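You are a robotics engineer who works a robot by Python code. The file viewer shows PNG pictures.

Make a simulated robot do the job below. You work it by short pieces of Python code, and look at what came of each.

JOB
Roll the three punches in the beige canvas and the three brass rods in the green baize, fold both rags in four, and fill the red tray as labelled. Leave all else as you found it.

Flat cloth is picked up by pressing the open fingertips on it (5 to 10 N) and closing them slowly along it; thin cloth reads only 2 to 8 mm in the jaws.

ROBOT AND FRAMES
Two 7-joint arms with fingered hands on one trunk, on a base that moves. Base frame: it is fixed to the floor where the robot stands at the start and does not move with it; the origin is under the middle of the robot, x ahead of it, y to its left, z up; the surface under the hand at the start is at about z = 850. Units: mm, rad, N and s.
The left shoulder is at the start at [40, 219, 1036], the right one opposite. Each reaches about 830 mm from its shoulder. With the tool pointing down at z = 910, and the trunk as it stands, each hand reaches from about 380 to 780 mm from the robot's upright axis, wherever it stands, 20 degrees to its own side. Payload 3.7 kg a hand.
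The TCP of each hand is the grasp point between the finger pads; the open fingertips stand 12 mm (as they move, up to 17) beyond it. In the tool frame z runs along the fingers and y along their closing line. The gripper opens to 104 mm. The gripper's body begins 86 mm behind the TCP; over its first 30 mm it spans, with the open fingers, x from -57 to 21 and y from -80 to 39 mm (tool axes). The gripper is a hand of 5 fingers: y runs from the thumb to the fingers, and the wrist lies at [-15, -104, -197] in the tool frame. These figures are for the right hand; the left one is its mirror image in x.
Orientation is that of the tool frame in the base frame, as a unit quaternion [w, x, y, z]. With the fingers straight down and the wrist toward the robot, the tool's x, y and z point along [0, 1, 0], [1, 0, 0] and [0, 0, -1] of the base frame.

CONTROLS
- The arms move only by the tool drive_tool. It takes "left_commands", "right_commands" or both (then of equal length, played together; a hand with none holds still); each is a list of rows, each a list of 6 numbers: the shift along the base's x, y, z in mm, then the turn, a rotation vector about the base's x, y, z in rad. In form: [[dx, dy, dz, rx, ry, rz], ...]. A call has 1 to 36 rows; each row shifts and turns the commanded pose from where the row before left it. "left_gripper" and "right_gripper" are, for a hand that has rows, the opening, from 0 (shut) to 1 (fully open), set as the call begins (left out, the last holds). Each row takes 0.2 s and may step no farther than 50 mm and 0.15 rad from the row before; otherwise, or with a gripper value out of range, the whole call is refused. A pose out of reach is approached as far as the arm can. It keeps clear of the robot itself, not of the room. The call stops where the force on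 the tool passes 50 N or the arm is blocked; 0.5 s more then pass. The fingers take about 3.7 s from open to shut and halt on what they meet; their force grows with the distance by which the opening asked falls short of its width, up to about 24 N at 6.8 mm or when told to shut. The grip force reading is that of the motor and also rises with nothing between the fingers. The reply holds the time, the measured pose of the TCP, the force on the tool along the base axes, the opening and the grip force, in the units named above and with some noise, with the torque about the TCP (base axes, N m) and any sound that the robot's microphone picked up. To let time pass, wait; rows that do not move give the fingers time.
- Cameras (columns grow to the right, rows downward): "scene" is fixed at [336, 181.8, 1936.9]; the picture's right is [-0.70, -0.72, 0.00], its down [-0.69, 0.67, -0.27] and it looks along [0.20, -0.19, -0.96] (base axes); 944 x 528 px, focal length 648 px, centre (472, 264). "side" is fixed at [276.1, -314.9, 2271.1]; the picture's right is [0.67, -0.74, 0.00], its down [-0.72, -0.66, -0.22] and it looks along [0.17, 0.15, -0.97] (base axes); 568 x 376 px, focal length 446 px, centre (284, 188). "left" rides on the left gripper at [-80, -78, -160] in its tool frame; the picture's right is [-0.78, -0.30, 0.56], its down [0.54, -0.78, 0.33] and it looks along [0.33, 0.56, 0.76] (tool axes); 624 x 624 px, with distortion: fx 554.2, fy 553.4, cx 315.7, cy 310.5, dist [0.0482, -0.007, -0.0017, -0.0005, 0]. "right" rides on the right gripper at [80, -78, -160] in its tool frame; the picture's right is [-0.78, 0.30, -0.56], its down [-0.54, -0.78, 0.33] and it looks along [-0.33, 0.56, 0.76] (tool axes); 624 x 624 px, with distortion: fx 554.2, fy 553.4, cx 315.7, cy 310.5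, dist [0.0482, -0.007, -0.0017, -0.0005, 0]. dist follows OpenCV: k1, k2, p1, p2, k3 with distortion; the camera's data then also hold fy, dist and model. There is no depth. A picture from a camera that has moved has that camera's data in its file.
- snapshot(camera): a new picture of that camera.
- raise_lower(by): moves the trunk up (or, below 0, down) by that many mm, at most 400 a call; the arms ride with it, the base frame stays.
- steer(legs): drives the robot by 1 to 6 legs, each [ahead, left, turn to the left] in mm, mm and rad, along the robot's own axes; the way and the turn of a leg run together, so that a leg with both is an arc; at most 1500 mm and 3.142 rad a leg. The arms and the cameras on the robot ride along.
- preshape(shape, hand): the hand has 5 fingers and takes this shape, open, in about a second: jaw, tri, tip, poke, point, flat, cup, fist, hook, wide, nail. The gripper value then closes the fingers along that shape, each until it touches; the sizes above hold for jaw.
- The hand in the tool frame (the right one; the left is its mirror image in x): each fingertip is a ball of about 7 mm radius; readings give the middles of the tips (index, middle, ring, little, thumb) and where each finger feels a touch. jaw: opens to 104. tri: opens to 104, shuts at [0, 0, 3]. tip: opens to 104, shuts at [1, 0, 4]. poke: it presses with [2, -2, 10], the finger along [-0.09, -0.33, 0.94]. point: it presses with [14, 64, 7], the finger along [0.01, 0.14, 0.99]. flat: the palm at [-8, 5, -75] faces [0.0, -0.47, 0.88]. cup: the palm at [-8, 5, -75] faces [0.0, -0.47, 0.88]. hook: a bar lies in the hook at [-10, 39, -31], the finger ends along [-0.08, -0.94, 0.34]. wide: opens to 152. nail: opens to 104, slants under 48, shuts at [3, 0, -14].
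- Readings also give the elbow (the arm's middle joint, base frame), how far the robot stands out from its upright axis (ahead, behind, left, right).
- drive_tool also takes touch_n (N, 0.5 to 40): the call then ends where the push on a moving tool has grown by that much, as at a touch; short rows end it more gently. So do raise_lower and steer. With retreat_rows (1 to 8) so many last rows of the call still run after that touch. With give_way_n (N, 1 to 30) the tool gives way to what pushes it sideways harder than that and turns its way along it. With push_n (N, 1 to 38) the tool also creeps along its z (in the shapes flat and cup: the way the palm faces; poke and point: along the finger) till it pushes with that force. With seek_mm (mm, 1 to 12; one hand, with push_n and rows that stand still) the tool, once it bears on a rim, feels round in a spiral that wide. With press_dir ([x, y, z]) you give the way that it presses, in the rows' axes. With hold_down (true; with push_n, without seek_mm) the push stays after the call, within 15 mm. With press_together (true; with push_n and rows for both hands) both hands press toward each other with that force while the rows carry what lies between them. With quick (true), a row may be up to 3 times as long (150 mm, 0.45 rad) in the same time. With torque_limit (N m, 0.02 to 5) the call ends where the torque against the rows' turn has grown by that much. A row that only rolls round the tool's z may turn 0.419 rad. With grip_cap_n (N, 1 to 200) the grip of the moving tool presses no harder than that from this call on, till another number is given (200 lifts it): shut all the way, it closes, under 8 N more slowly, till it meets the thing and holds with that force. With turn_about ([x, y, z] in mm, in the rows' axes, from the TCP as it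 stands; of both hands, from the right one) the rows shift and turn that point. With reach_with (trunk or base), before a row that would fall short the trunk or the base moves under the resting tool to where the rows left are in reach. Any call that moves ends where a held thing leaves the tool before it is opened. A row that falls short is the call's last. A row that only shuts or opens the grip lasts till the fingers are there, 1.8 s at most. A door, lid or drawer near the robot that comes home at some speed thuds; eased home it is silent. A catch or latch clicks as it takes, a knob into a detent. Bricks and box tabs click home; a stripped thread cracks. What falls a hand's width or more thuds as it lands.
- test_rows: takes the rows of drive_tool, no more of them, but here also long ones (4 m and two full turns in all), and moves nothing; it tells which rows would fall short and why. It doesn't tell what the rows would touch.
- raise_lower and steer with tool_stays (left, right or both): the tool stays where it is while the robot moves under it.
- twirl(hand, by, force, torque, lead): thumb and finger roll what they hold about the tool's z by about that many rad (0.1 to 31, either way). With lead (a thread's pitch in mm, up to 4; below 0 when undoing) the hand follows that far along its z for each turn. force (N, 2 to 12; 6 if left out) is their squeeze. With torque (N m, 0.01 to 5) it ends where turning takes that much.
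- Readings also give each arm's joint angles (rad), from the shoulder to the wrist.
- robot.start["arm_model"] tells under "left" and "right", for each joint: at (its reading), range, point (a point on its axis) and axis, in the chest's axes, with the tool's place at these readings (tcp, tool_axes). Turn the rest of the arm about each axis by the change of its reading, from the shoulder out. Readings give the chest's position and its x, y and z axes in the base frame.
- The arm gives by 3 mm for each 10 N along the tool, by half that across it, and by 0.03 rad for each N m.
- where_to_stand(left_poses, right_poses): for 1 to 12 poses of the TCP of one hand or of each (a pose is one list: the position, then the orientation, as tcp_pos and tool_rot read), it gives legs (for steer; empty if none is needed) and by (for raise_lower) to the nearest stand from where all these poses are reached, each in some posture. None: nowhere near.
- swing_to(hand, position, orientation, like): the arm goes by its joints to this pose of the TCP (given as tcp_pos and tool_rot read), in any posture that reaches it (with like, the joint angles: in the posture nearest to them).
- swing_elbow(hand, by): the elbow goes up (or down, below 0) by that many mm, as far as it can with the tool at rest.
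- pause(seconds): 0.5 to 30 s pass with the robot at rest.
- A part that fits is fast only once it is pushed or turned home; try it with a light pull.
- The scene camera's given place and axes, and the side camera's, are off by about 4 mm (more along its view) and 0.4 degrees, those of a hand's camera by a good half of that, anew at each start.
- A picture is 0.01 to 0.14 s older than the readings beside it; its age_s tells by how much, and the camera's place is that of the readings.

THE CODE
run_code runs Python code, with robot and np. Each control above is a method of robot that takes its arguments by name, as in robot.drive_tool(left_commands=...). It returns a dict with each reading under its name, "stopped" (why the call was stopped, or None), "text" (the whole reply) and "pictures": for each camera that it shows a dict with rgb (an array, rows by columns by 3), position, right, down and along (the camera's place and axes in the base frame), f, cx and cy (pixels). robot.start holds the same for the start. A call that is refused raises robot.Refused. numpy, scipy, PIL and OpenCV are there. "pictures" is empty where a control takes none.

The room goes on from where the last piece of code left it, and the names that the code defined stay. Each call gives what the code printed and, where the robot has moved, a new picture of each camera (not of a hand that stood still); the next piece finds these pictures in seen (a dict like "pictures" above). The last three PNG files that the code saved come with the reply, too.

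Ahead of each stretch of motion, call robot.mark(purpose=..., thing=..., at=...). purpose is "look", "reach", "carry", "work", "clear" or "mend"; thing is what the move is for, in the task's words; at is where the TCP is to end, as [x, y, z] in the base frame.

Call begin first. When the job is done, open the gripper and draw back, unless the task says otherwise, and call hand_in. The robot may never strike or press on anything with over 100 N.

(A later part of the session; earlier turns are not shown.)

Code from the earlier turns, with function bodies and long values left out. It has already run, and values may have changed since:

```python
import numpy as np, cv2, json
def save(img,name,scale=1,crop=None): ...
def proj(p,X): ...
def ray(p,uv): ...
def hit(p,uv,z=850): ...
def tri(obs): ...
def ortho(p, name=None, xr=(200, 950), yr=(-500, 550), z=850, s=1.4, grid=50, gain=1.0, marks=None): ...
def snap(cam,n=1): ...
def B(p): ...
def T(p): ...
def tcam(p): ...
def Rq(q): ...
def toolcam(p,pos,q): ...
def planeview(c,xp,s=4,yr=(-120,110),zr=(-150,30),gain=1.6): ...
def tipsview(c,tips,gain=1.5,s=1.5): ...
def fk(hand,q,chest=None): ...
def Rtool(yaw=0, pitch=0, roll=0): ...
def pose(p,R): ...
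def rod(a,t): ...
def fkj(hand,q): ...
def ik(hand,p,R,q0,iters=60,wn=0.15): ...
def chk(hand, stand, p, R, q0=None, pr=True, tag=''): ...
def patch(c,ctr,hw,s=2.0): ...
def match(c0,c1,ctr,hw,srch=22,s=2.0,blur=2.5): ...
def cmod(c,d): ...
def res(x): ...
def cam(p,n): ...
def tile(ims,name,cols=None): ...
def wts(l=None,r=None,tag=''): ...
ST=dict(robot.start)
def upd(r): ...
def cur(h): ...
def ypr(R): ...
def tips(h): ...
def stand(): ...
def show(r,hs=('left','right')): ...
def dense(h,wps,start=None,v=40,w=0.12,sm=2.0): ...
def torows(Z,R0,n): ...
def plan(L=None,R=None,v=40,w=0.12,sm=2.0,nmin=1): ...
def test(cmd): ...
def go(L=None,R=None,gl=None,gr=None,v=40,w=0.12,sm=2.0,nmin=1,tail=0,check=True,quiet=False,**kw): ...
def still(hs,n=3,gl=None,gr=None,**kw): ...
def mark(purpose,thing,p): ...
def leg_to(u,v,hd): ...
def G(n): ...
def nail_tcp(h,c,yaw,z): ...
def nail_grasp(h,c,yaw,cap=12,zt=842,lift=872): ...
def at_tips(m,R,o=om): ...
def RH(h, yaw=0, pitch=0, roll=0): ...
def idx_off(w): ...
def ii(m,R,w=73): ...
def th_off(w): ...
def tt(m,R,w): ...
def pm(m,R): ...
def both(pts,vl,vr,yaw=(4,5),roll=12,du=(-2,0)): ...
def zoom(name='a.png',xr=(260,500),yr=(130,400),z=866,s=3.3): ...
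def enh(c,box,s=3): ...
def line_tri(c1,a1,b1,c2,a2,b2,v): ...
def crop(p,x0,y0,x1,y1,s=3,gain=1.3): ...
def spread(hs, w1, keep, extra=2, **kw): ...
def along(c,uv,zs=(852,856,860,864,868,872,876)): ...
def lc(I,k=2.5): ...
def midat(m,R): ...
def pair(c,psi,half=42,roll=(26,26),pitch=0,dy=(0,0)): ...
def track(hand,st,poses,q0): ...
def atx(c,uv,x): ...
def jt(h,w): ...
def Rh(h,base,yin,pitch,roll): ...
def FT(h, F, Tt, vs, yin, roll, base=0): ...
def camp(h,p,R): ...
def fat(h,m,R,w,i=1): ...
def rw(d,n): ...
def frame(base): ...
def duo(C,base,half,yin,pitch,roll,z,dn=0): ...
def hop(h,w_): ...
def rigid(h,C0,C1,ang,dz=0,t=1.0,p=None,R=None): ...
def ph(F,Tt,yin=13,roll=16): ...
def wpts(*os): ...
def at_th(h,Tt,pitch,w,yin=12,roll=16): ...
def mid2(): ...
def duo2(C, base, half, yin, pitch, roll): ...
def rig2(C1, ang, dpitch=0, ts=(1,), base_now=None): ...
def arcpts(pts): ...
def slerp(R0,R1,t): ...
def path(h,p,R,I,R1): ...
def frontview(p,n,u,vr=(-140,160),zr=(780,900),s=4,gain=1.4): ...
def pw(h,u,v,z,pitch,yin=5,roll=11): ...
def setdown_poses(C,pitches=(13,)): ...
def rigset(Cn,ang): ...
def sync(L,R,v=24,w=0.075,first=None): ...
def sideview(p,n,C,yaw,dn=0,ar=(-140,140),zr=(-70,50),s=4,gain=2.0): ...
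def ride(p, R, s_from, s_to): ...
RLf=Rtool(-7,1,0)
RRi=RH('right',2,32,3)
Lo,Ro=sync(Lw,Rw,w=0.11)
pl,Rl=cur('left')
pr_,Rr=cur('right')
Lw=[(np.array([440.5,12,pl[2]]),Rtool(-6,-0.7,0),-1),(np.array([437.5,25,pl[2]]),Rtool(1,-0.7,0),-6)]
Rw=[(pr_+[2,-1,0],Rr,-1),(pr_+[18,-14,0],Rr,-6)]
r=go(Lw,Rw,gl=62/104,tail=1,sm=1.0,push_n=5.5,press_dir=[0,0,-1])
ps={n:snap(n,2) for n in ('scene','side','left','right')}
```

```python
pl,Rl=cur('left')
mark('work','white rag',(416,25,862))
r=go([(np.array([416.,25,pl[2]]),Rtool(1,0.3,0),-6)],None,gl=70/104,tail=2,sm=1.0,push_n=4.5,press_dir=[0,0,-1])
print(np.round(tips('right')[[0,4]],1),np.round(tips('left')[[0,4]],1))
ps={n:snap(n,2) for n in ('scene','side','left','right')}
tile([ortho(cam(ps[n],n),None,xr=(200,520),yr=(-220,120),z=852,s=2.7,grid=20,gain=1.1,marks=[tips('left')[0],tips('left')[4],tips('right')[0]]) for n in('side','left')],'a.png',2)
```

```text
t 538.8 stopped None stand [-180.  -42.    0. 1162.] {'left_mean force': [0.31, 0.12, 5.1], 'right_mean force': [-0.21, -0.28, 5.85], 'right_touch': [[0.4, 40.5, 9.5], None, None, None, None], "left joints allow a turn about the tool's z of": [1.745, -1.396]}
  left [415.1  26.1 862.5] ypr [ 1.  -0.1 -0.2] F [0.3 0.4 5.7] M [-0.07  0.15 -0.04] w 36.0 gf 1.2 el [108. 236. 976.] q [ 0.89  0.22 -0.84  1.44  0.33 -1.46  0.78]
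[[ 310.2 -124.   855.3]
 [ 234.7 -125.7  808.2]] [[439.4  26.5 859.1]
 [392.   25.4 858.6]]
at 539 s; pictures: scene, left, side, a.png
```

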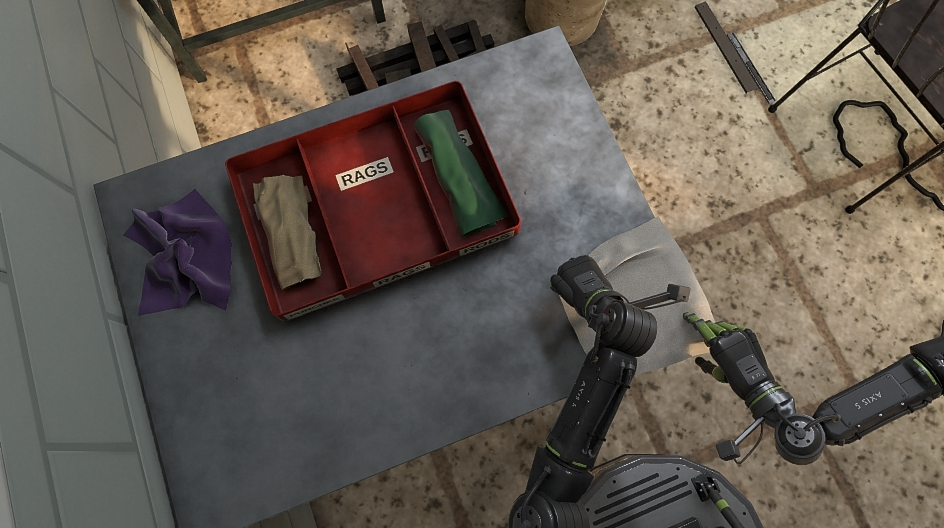

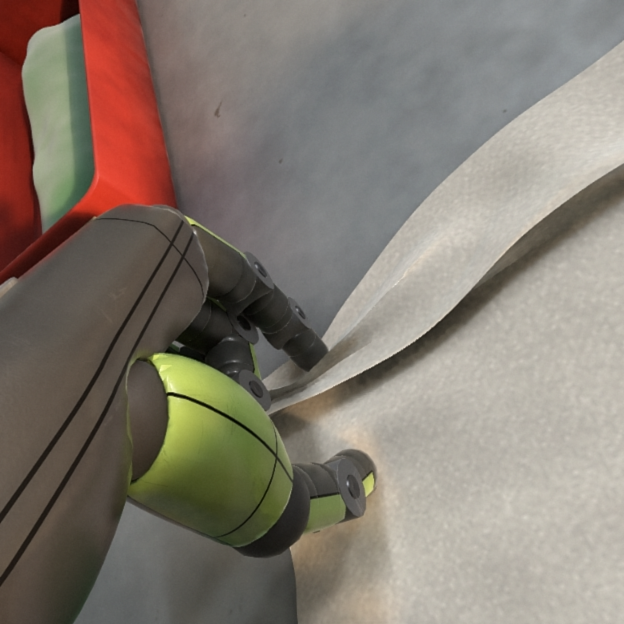

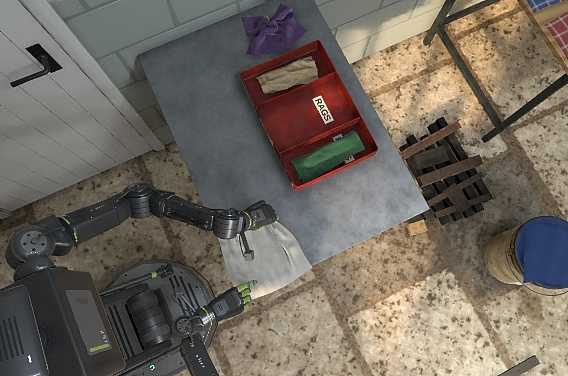

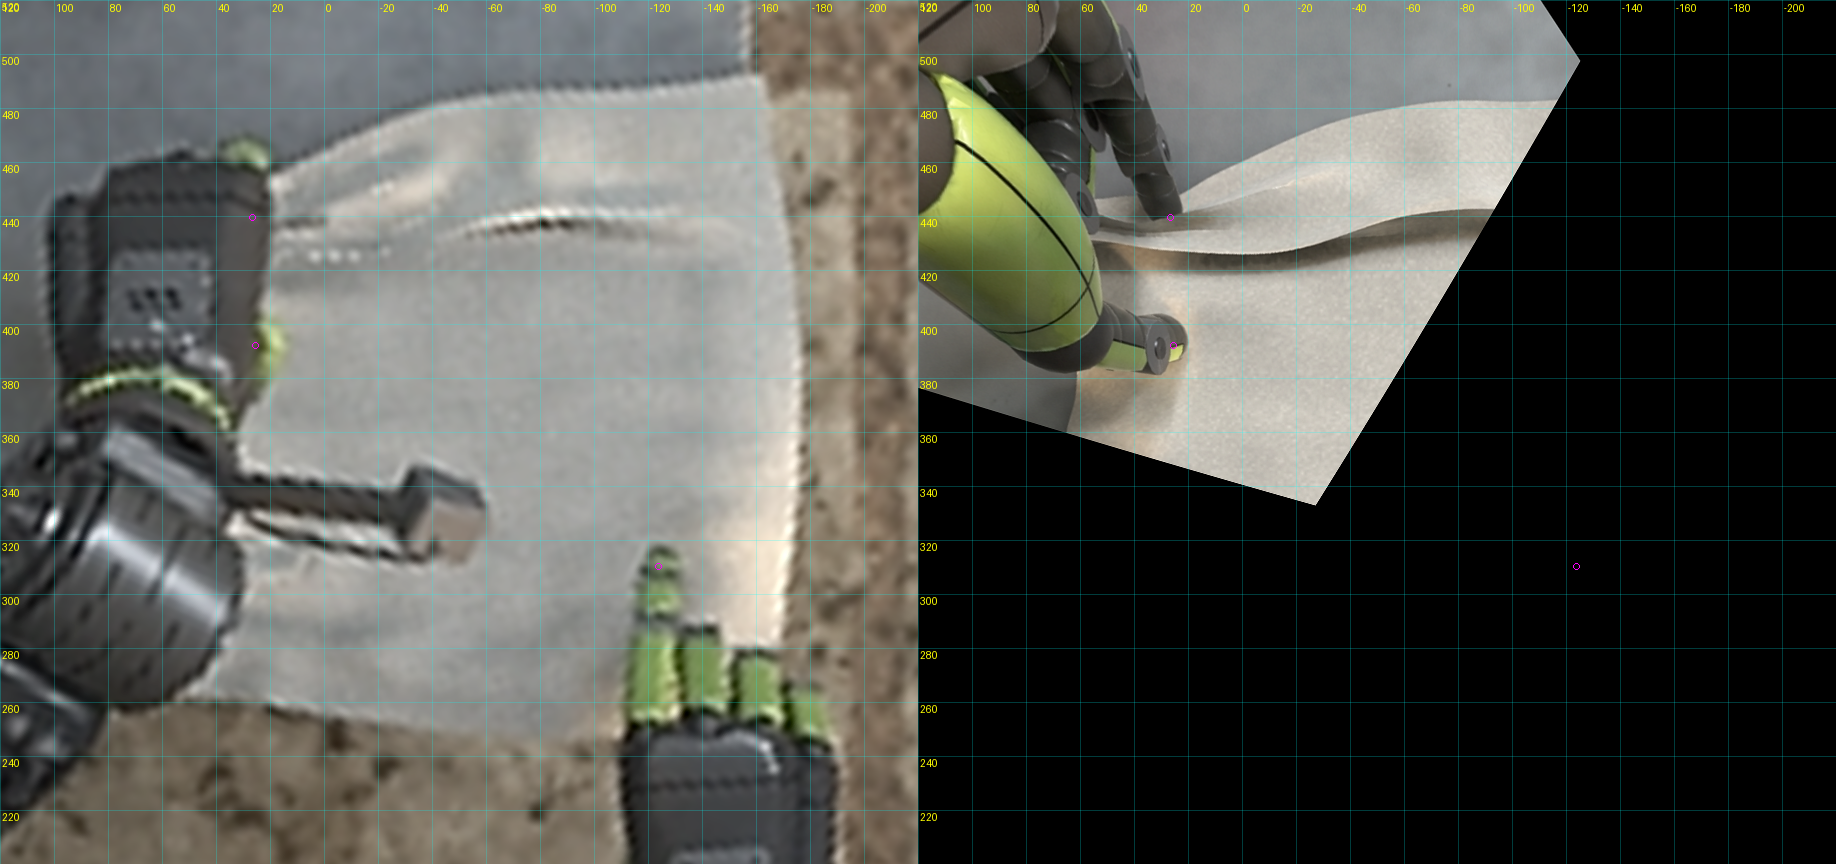

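```python
pl,Rl=cur('left'); pr_,Rr=cur('right')
RLf=Rtool(0,8,0); RRi=RH('right',4,32,4)
Lw=[(pl+[2,0,16],Rl,12),(tt((420,16,884),RLf,36)[0],RLf,20),(tt((450,5,880),RLf,36)[0],RLf,20),(tt((451,4,861.5),RLf,36)[0],RLf,10)]
Rw=[(pr_+[-6,6,14],Rr,12),(ii((298,-50,876),RRi,77)[0],RRi,20),(ii((300,12,872),RRi,77)[0],RRi,20),(ii((301,16,859),RRi,77)[0],RRi,10)]
Lw=[(a,b,30 if i in(1,2) else c) for i,(a,b,c) in enumerate(Lw)]
Lo,Ro=sync(Lw,Rw,w=0.11)
mark('reach','white rag',Lw[-1][0])
r=go(Lo,Ro,gl=36/104,tail=1,quiet=True)
r=still(['left','right'],4,push_n=5,press_dir=[0,0,-1])
print(np.round(tips('right')[[0,4]],1),np.round(tips('left')[[0,4]],1))
ps={n:snap(n,2) for n in ('side','left','right')}
tile([ortho(cam(ps[n],n),None,xr=(200,520),yr=(-220,120),z=852,s=2.7,grid=20,gain=1.1,marks=[tips('left')[0],tips('left')[4],tips('right')[0]]) for n in('side','left')],'a.png',2)
```

```text
t 542.4 stopped None stand [-180.  -42.    0. 1161.] {'left_mean force': [-0.36, 0.21, 4.69], 'right_mean force': [-0.57, -0.33, 3.33], "left joints allow a turn about the tool's z of": [1.396, -1.047], "right joints allow a turn about the tool's z of": [1.047, -2.967]}
  left [476.    4.3 866.2] ypr [0.4 8.  0.1] F [-0.1  0.1  4.6] M [-0.03  0.11 -0.02] w 34.3 gf 0.1 el [124. 204. 991.] q [ 0.96  0.12 -0.87  1.21  0.22 -1.24  0.78]
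  right [260.4  13.  836. ] ypr [ 4.1 32.   4. ] F [-0.2 -1.2  4.4] M [ 0.05 -0.14  0.05] w 75.9 gf 0.1 el [ 126. -312.  999.] q [ 1.04  0.23 -1.83  1.94 -0.25 -1.64  1.81]
[[301.4  16.2 856.3]
 [224.3  11.4 808.9]] [[501.4   4.3 865.3]
 [451.7   4.4 859.7]]
at 542 s; pictures: scene, right, left, side, a.png
```

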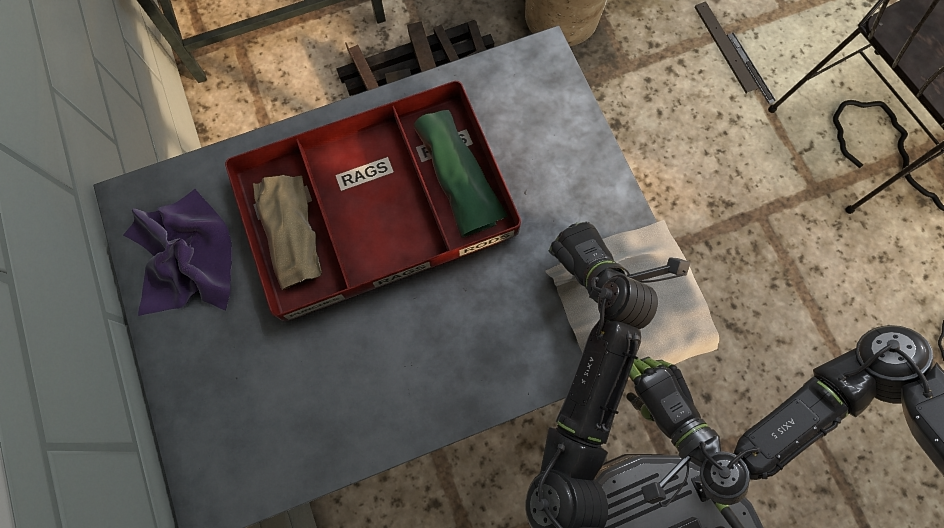

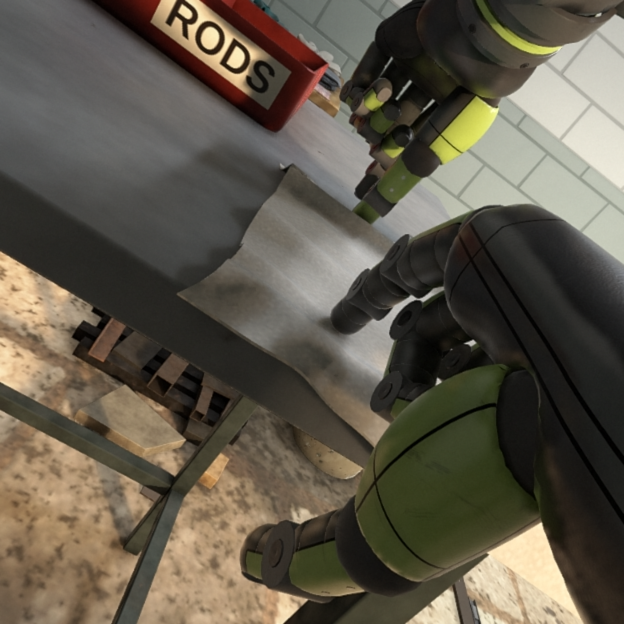

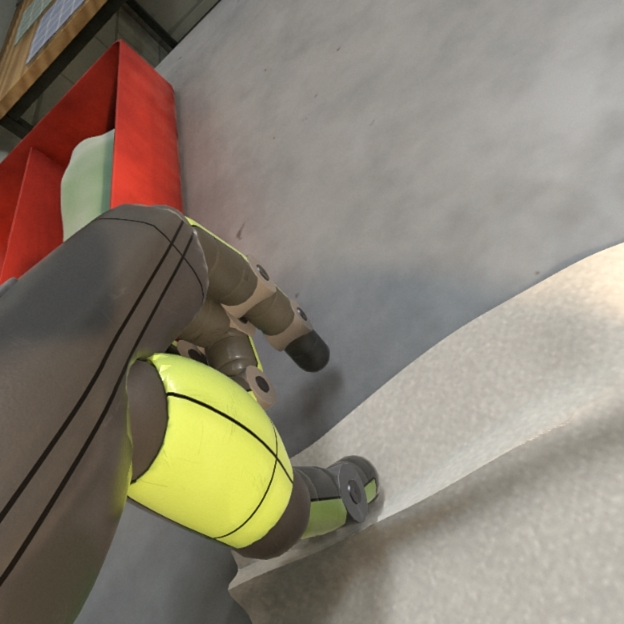

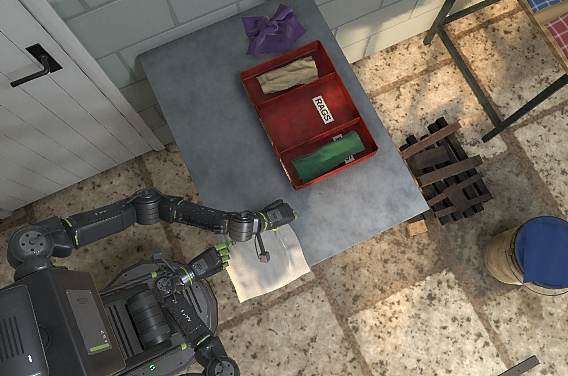

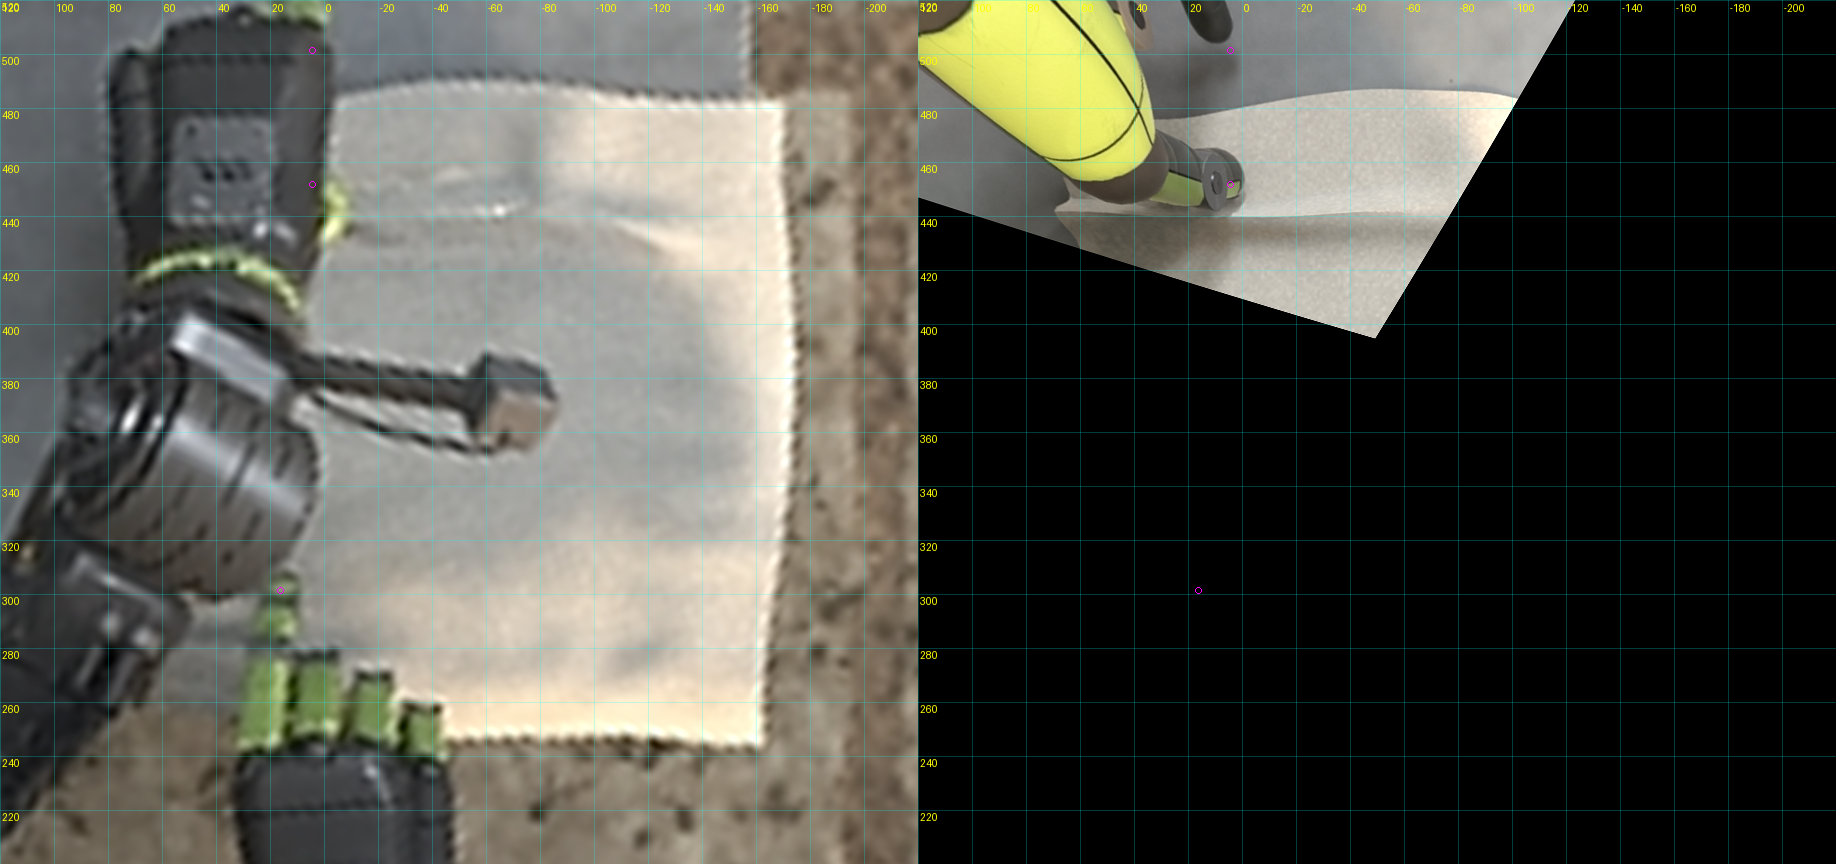

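```python
pl,Rl=cur('left'); pr_,Rr=cur('right')
mark('work','white rag',pr_+[-20,-5,0])
r=go([(pl+[8,-2,0],Rl,-6)],[(pr_+[-20,-5,0],Rr,-6)],tail=2,sm=1.0,push_n=5,press_dir=[0,0,-1])
print(np.round(tips('right')[[0,4]],1),np.round(tips('left')[[0,4]],1))
ps={n:snap(n,2) for n in ('scene','side','left','right')}
tile([ortho(cam(ps[n],n),None,xr=(200,520),yr=(-220,120),z=852,s=2.7,grid=20,gain=1.1,marks=[tips('left')[4],tips('right')[0]]) for n in('scene','side','left')]+[frontview(ps['right'],'right',250,vr=(-100,120),zr=(780,900),s=4)],'a.png',2)
```

```text
t 544.7 stopped None stand [-180.  -42.    0. 1161.] {'left_mean force': [-1.46, 1.45, 4.19], 'right_mean force': [0.97, -0.5, 5.4], "left joints allow a turn about the tool's z of": [1.396, -1.047], "right joints allow a turn about the tool's z of": [1.047, -3.316]}
  left [483.8   2.  866. ] ypr [0.3 7.8 0. ] F [-1.7  0.9  3.7] M [-0.05  0.1  -0.06] w 37.1 gf 0.0 el [127. 198. 996.] q [ 0.98  0.1  -0.87  1.15  0.23 -1.21  0.77]
  right [240.2   8.8 836.8] ypr [ 4.1 32.1  4.2] F [0.6 0.1 5.6] M [ 0.03 -0.19  0.07] w 76.3 gf 0.0 el [ 121. -316.  992.] q [ 1.01  0.24 -1.85  2.   -0.28 -1.69  1.8 ]
[[278.8  12.5 856.3]
 [204.1   7.2 809.6]] [[509.3   2.1 865. ]
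 [457.2   2.  859.9]]
at 545 s; pictures: scene, right, left, side, a.png
```

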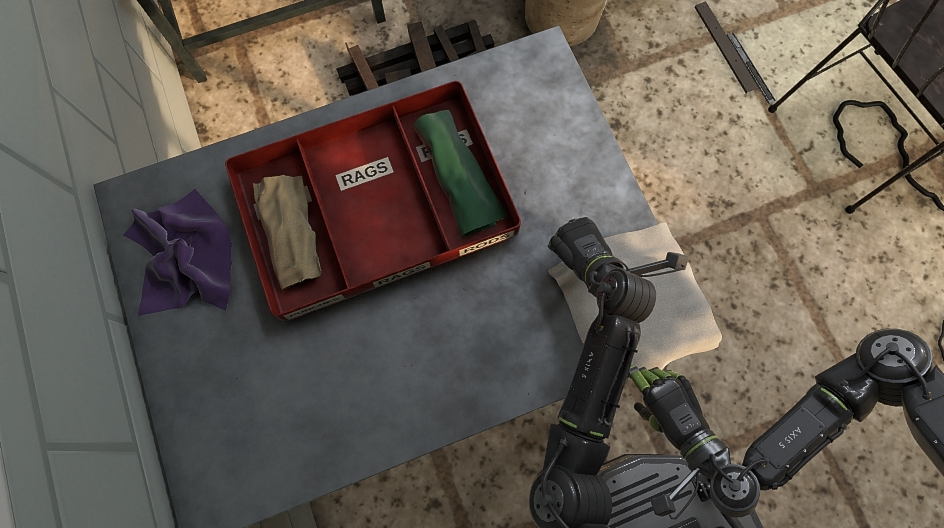

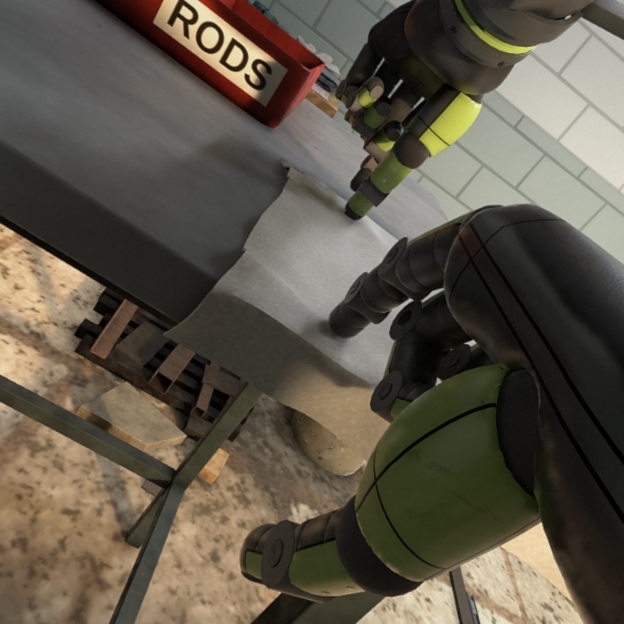

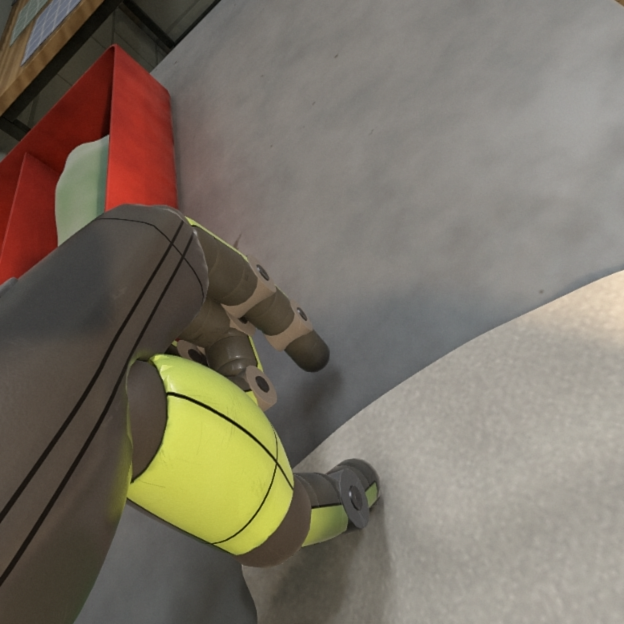

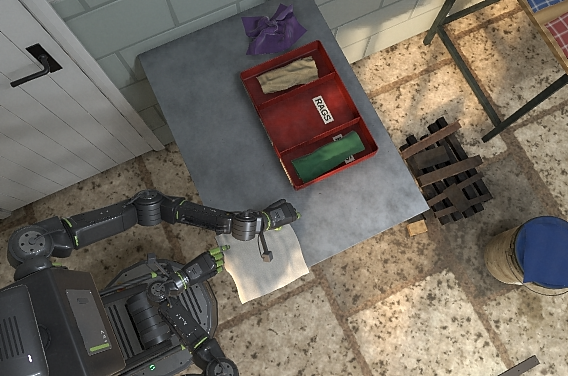

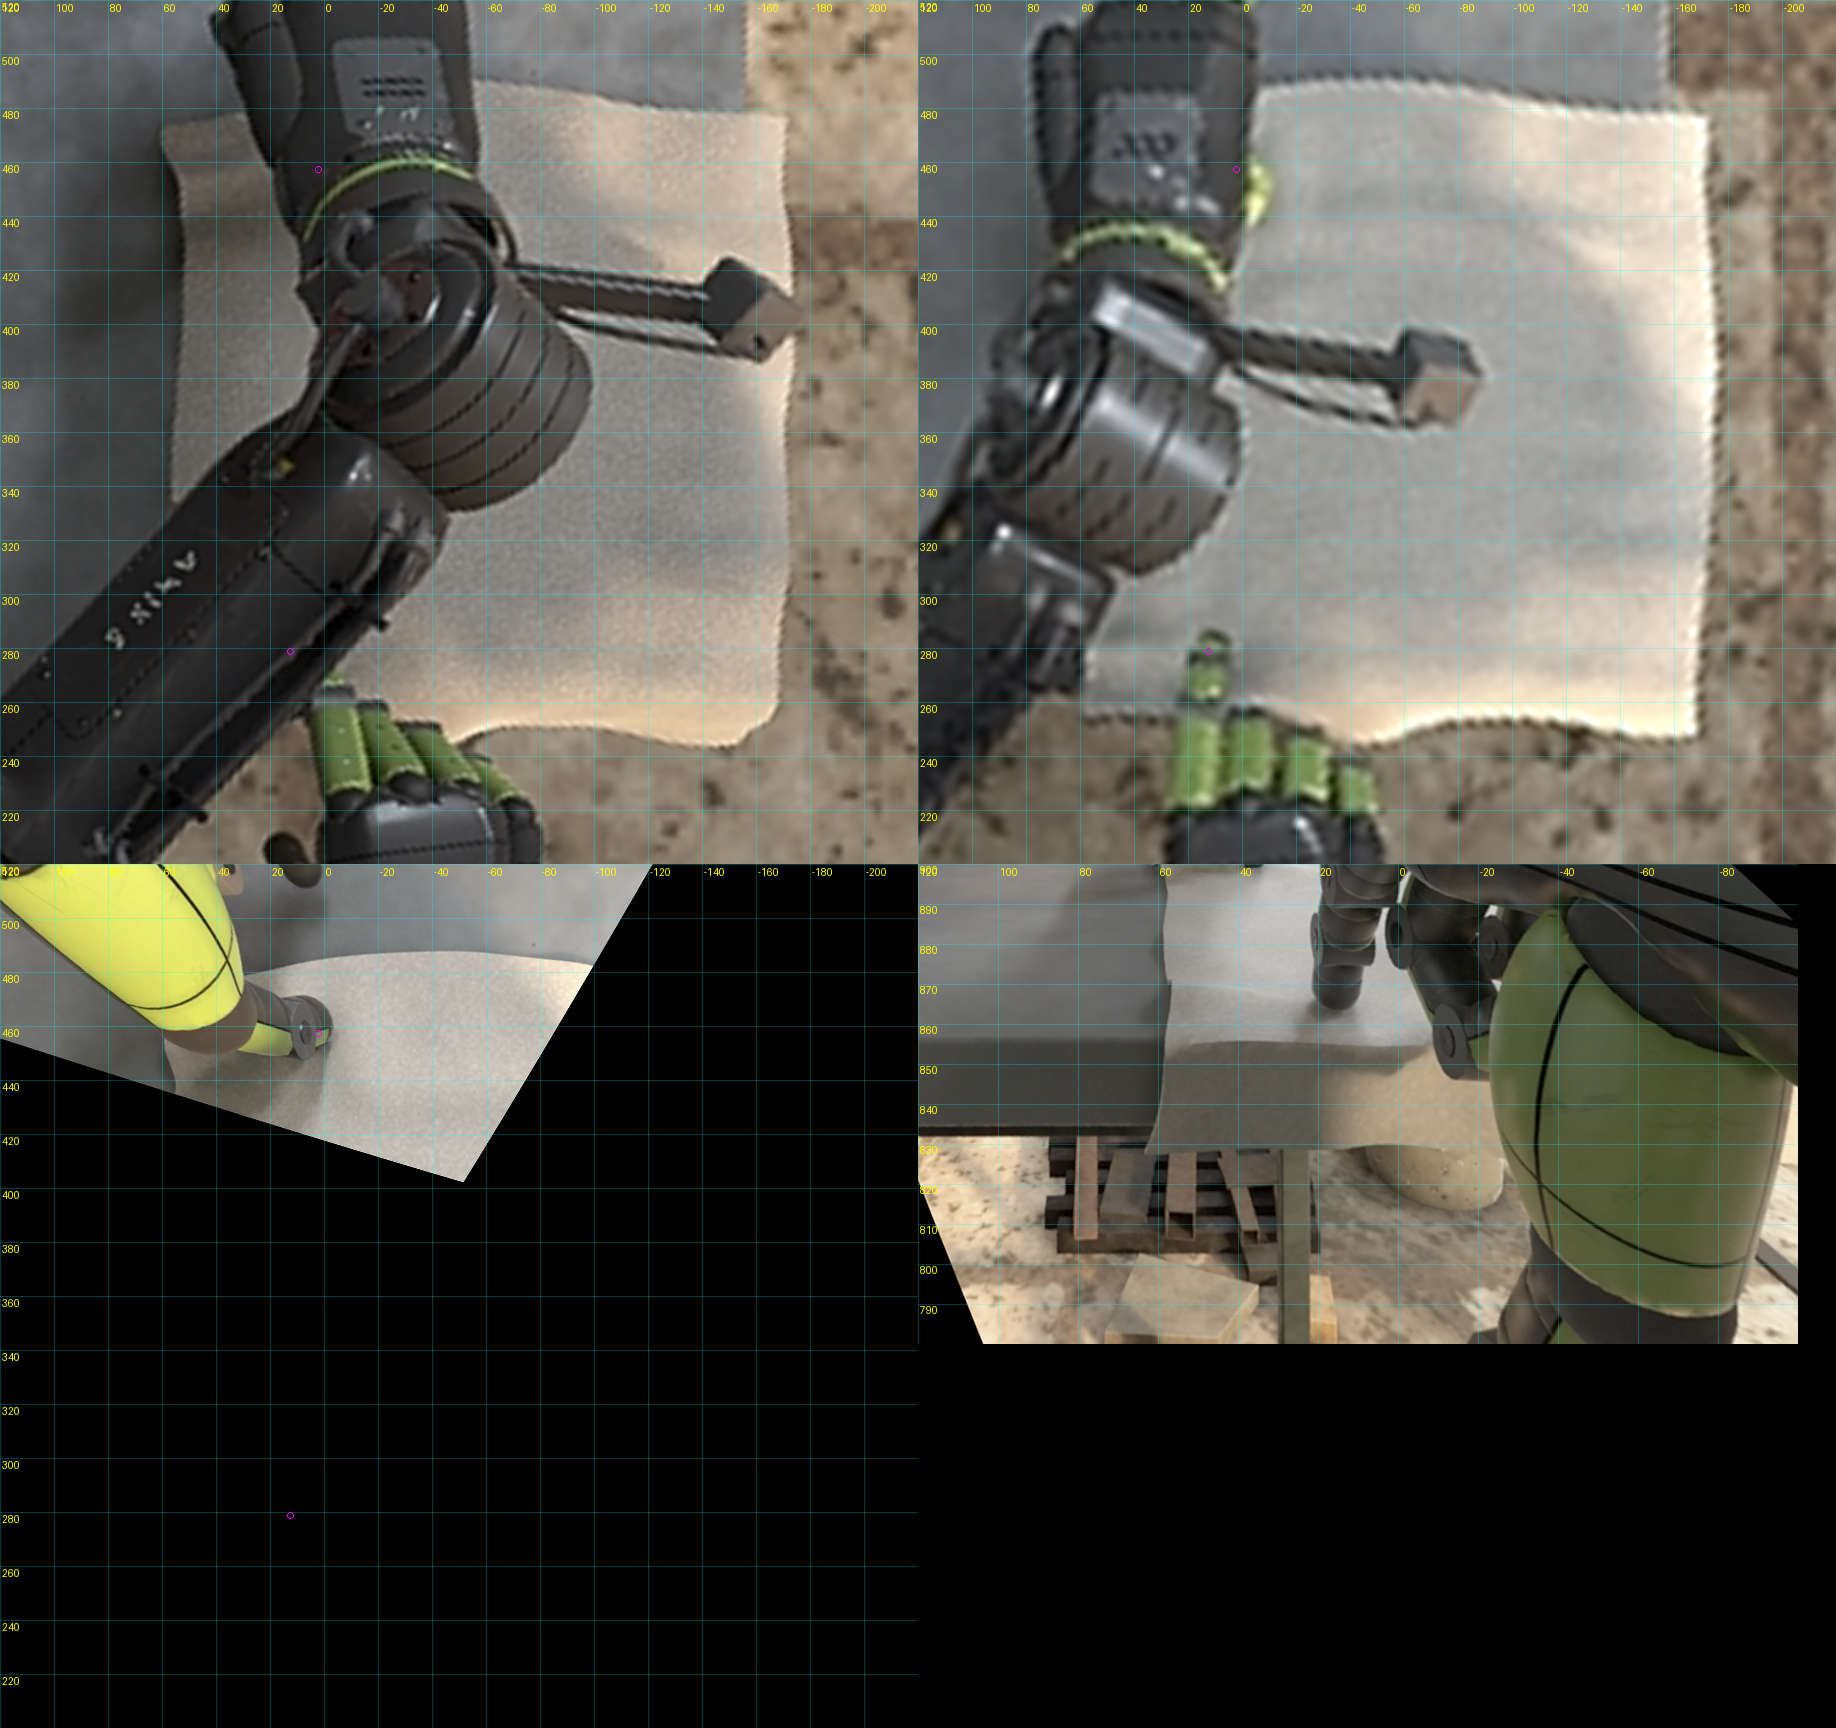

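```python
pl,Rl=cur('left'); pr_,Rr=cur('right')
RLs=RH('left',5,57,11); RRs=RH('right',5,57,11); w=66
Lw=[(pl+[-2,2,18],Rl,14),(np.array([380,25,915.]),slerp(Rl,RLs,0.4),42),(tt((232,38,878),slerp(Rl,RLs,0.9),w)[0],slerp(Rl,RLs,0.9),42),(tt((226,38,835),RLs,w)[0],RLs,24),(tt((228,38,806),RLs,w)[0],RLs,16)]
Rw=[(pr_+[-6,-4,14],Rr,14),(tt((212,-80,822),slerp(Rr,RRs,0.5),72)[0],slerp(Rr,RRs,0.5),42),(tt((218,-132,815),RRs,w)[0],RRs,42),(tt((222,-133,809),RRs,w)[0],RRs,24),(tt((224,-133,806),RRs,w)[0],RRs,16)]
Lo,Ro=sync(Lw,Rw,w=0.11)
for a,b in zip(Lw,Rw): print(np.round(camp('left',a[0],a[1])),np.round(camp('right',b[0],b[1])))
mark('reach','white rag',Lw[-1][0])
r=go(Lo,Ro,gl=w/104,gr=w/104,tail=1)
print(np.round(tips('right')[[0,1,4]],1),np.round(tips('left')[[0,1,4]],1))
ps={n:snap(n,2) for n in ('scene','side','left','right')}
tile([ortho(cam(ps[n],n),None,xr=(200,520),yr=(-220,120),z=852,s=2.7,grid=20,gain=1.1) for n in('scene','side')]+[frontview(ps['left'],'left',250,vr=(-100,120),zr=(780,900),s=4),frontview(ps['right'],'right',250,vr=(-220,0),zr=(780,900),s=4)],'a.png',2)
```

```text
[ 383.  -77. 1032.] [ 76.  62. 950.]
[ 231.  -35. 1026.] [ 63. -34. 920.]
[ 68.   1. 956.] [ 48. -99. 879.]
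[ 56.   5. 899.] [  52. -100.  873.]
[ 58.   5. 870.] [  54. -100.  870.]
t 547.9 stopped None stand [-180.  -42.    0. 1161.] {"left joints allow a turn about the tool's z of": [5.061, -1.571], "right joints allow a turn about the tool's z of": [2.793, -2.094]}
  left [248.1  37.  839. ] ypr [ -5.   57.1 -11. ] F [-0.4 -1.1 -2.8] M [-0.13 -0.43  0.26] w 67.5 gf 0.0 el [-134.  345.  891.] q [-0.01  0.6  -0.9   2.01 -1.4  -0.74  1.85]
  right [ 244.  -133.4  838.9] ypr [ 5.6 56.  10.3] F [-0.4 -0.7  0.5] M [-0.03  0.04  0.08] w 66.1 gf 0.0 el [  59. -454. 1010.] q [ 0.96  0.72 -2.11  2.05 -1.05 -1.52  2.16]
[[ 269.4 -130.7  869.5]
 [ 206.8 -154.9  860.9]
 [ 223.7 -134.2  802.9]] [[272.9  34.  870. ]
 [210.4  57.9 859.7]
 [228.3  38.5 802.8]]
at 548 s; pictures: scene, right, left, side, a.png
```

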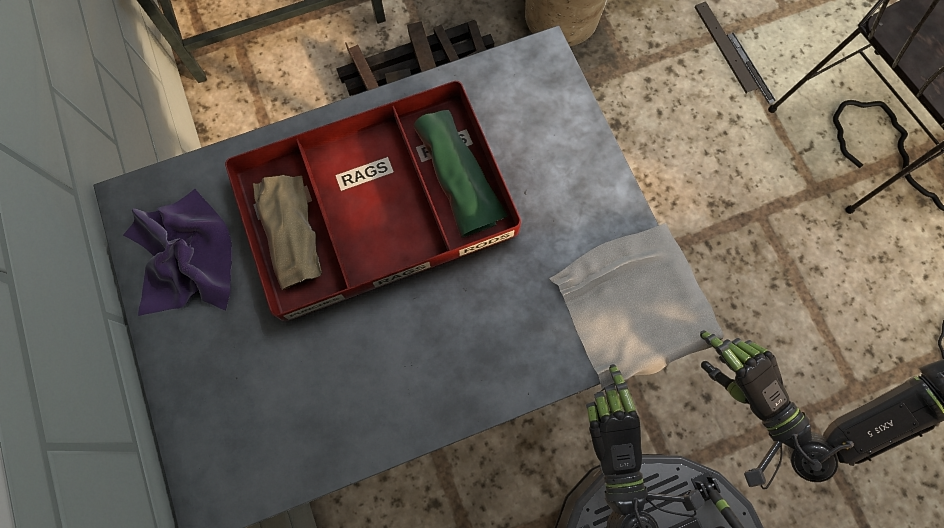

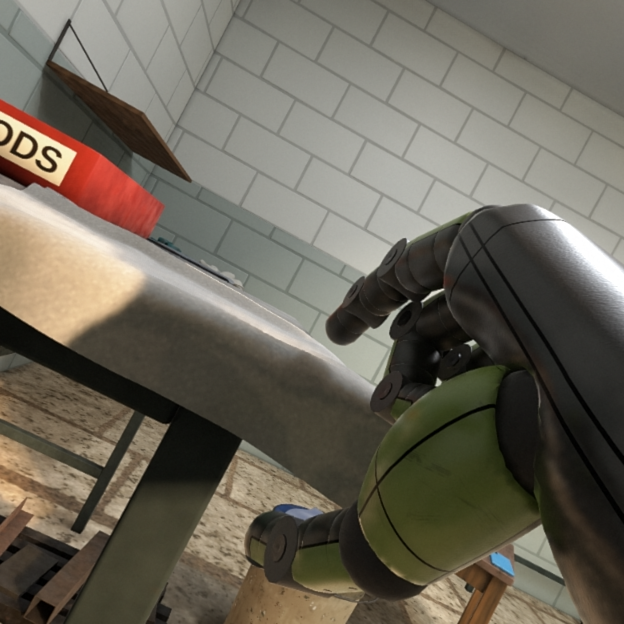

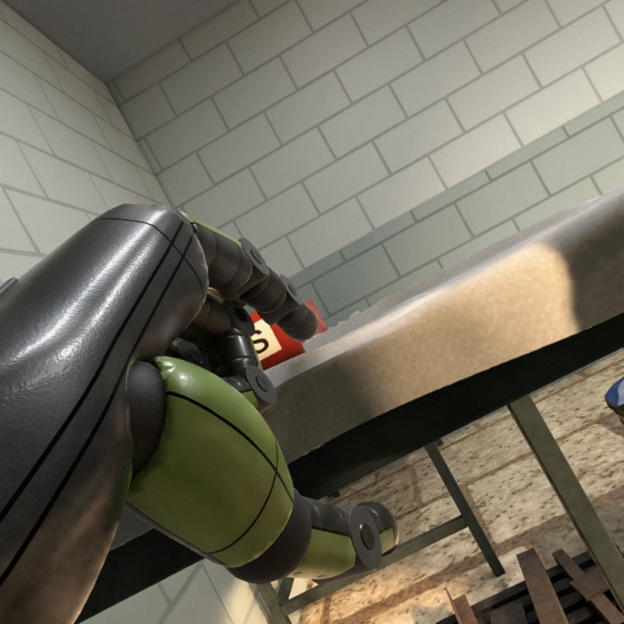

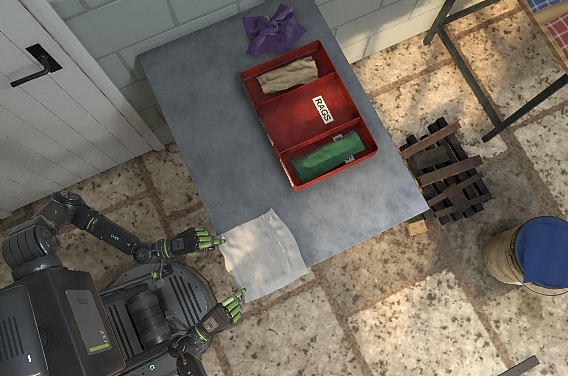

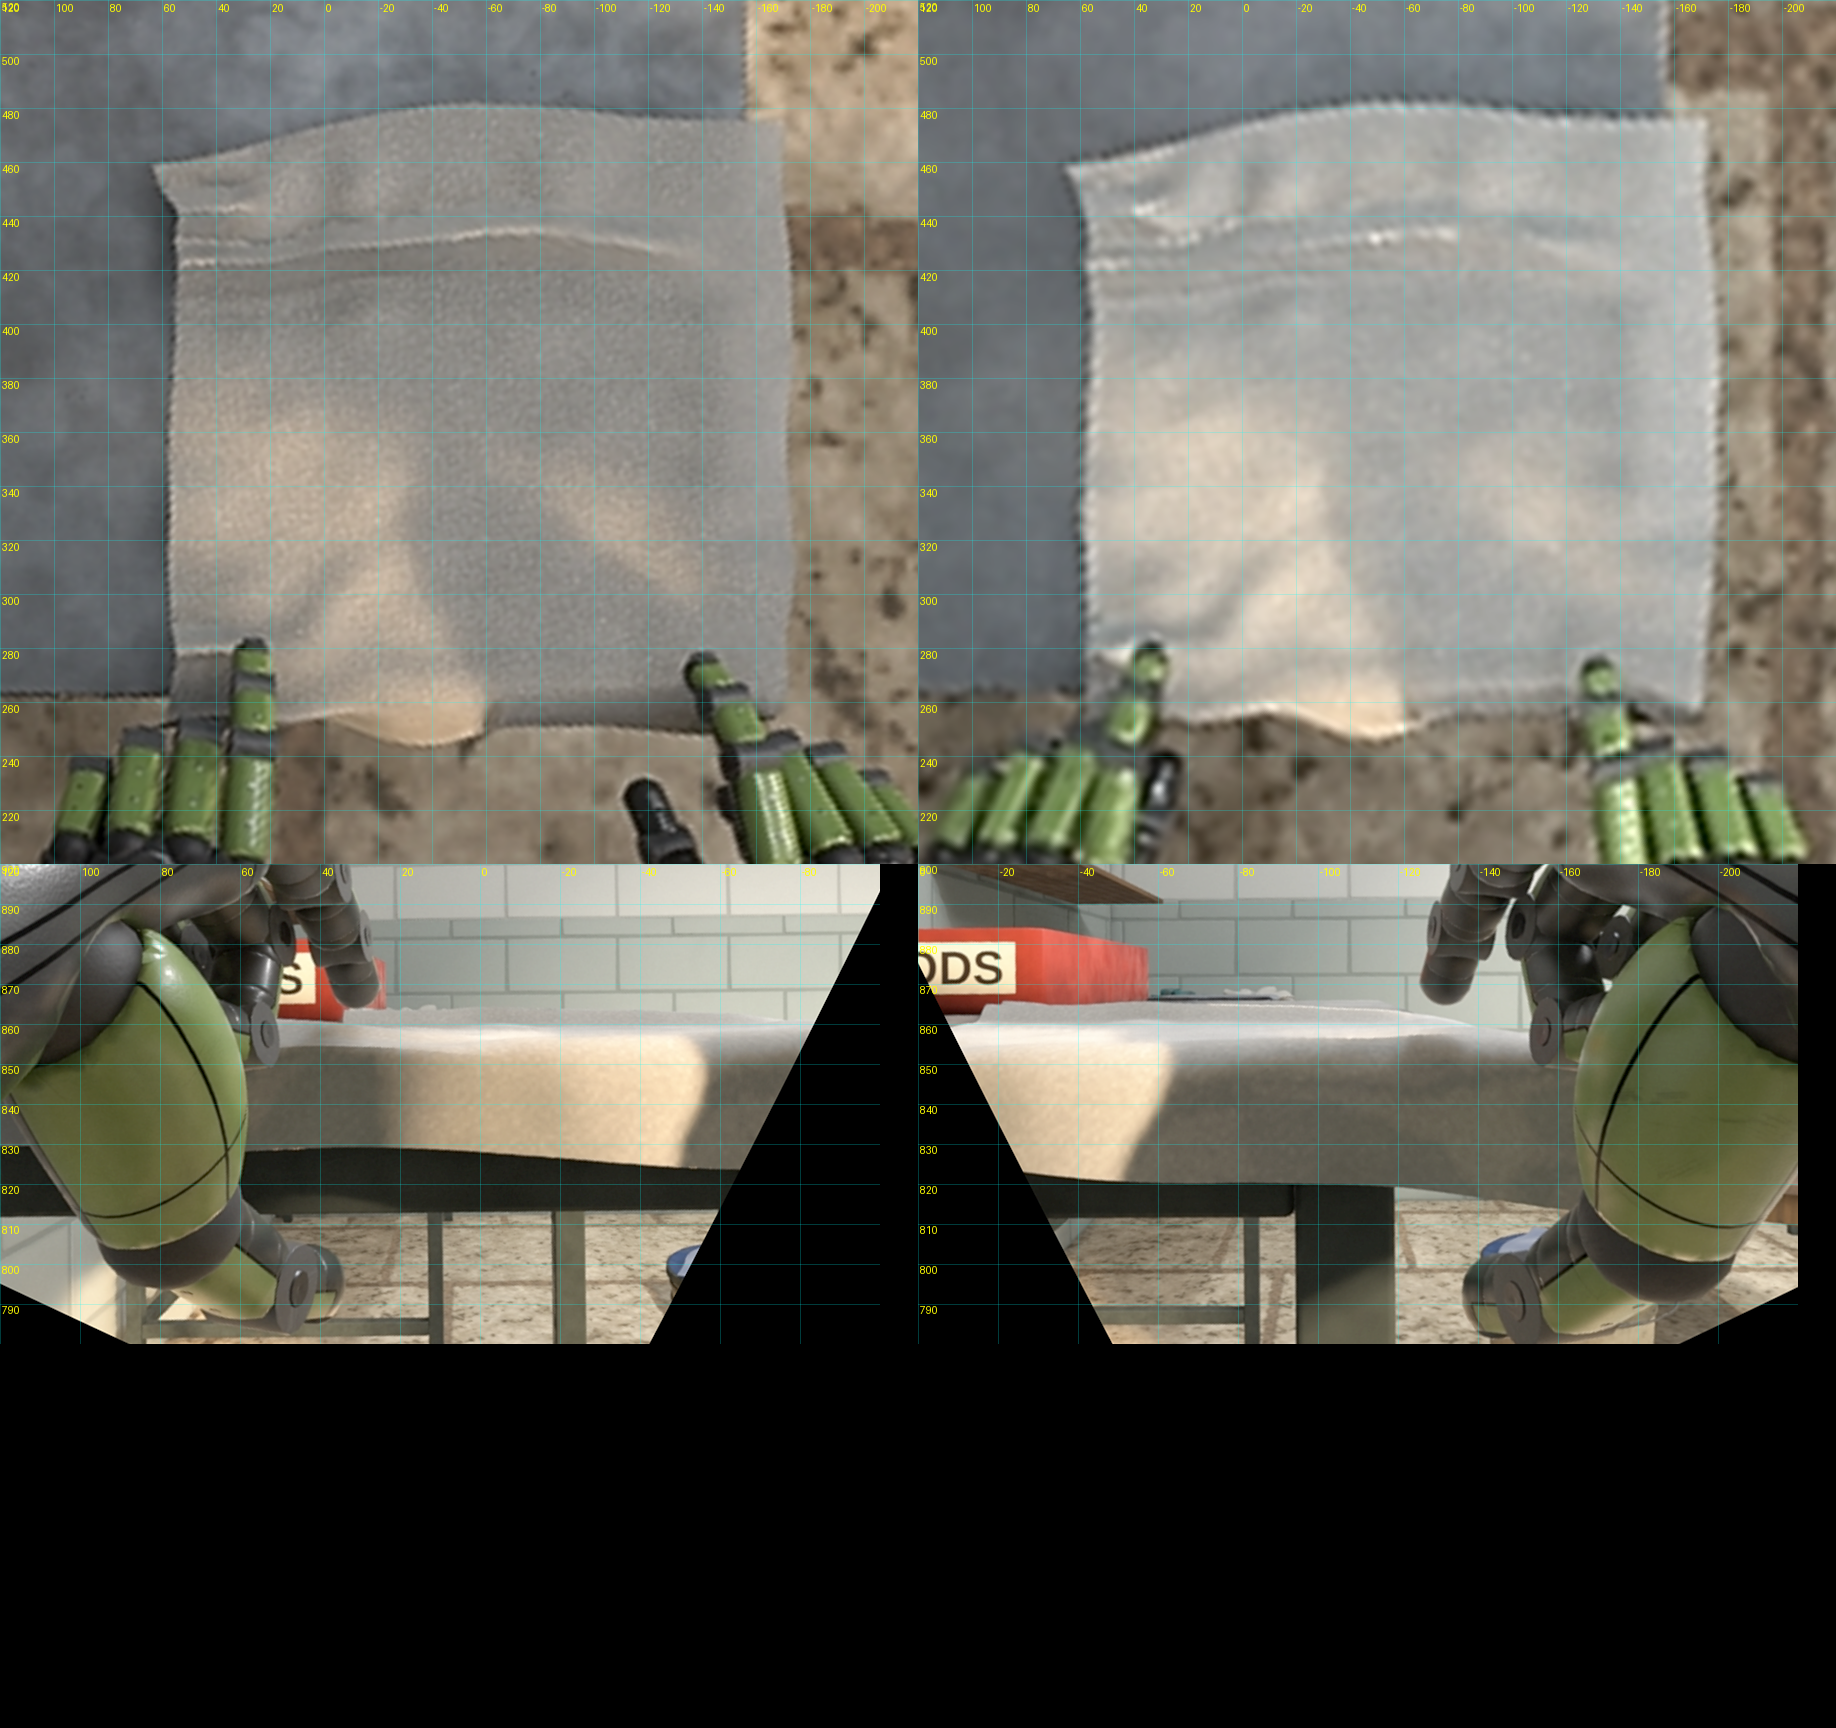

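```python
def thumb_to(h,m,R):
    o=np.array(ST[h+'_fingertips'][4]); return (np.array(m,float)-R@o,R)
RLe=RH('left',9,57,13)
Lw=[thumb_to('left',(244,-12,806),RLe)+(24,),thumb_to('left',(253,-22,812),RLe)+(10,),thumb_to('left',(253.5,-22,829),RLe)+(7,)]
Rw=[thumb_to('right',(246,-135,802),RRs)+(24,),thumb_to('right',(254,-136,804),RRs)+(10,),thumb_to('right',(254,-136,820),RRs)+(7,)]
for a,b in zip(Lw,Rw): print(np.round(camp('left',a[0],a[1])),np.round(camp('right',b[0],b[1])))
Lo,Ro=sync(Lw,Rw,w=0.11)
mark('reach','white rag',Lw[-1][0])
r=go(Lo,Ro,tail=1,sm=1.2)
print(np.round(tips('right')[[0,1,4]],1),np.round(tips('left')[[0,1,4]],1))
ps={n:snap(n,2) for n in ('scene','side','left','right')}
tile([ortho(cam(ps[n],n),None,xr=(200,320),yr=(-200,90),z=840,s=3.2,grid=20,gain=1.3) for n in('scene','side')]+[frontview(ps['left'],'left',250,vr=(-100,120),zr=(780,900),s=4),frontview(ps['right'],'right',250,vr=(-220,0),zr=(780,900),s=4)],'a.png',2)
```

```text
[ 71. -27. 871.] [  75. -103.  867.]
[ 80. -37. 877.] [  83. -104.  869.]
[ 81. -37. 894.] [  83. -104.  885.]
t 549.8 stopped None stand [-180.  -42.    0. 1161.] {'left_touch': [None, None, None, None, [2.2, -38.5, 7.0]], "left joints allow a turn about the tool's z of": [2.443, -1.222], "right joints allow a turn about the tool's z of": [2.793, -2.094]}
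  left [273.2 -24.7 865.3] ypr [ -9.1  56.8 -12.7] F [-1.1 -1.1 -2.7] M [-0.13 -0.34  0.24] w 67.9 gf 0.1 el [-95. 311. 876.] q [ 0.13  0.48 -0.95  1.98 -1.21 -0.67  1.66]
  right [ 273.5 -134.6  856.2] ypr [ 4.9 57.4 11.1] F [-0.2 -0.8  0.2] M [-0.    0.01  0.12] w 66.1 gf 0.0 el [  68. -456. 1024.] q [ 1.02  0.73 -2.08  2.03 -1.01 -1.47  2.18]
[[ 298.3 -132.2  887.4]
 [ 235.8 -156.3  877.1]
 [ 254.1 -135.   819.7]] [[297.8 -29.6 896.2]
 [237.8  -0.  885.9]
 [253.  -22.3 828.5]]
at 550 s; pictures: scene, right, left, side, a.png
```

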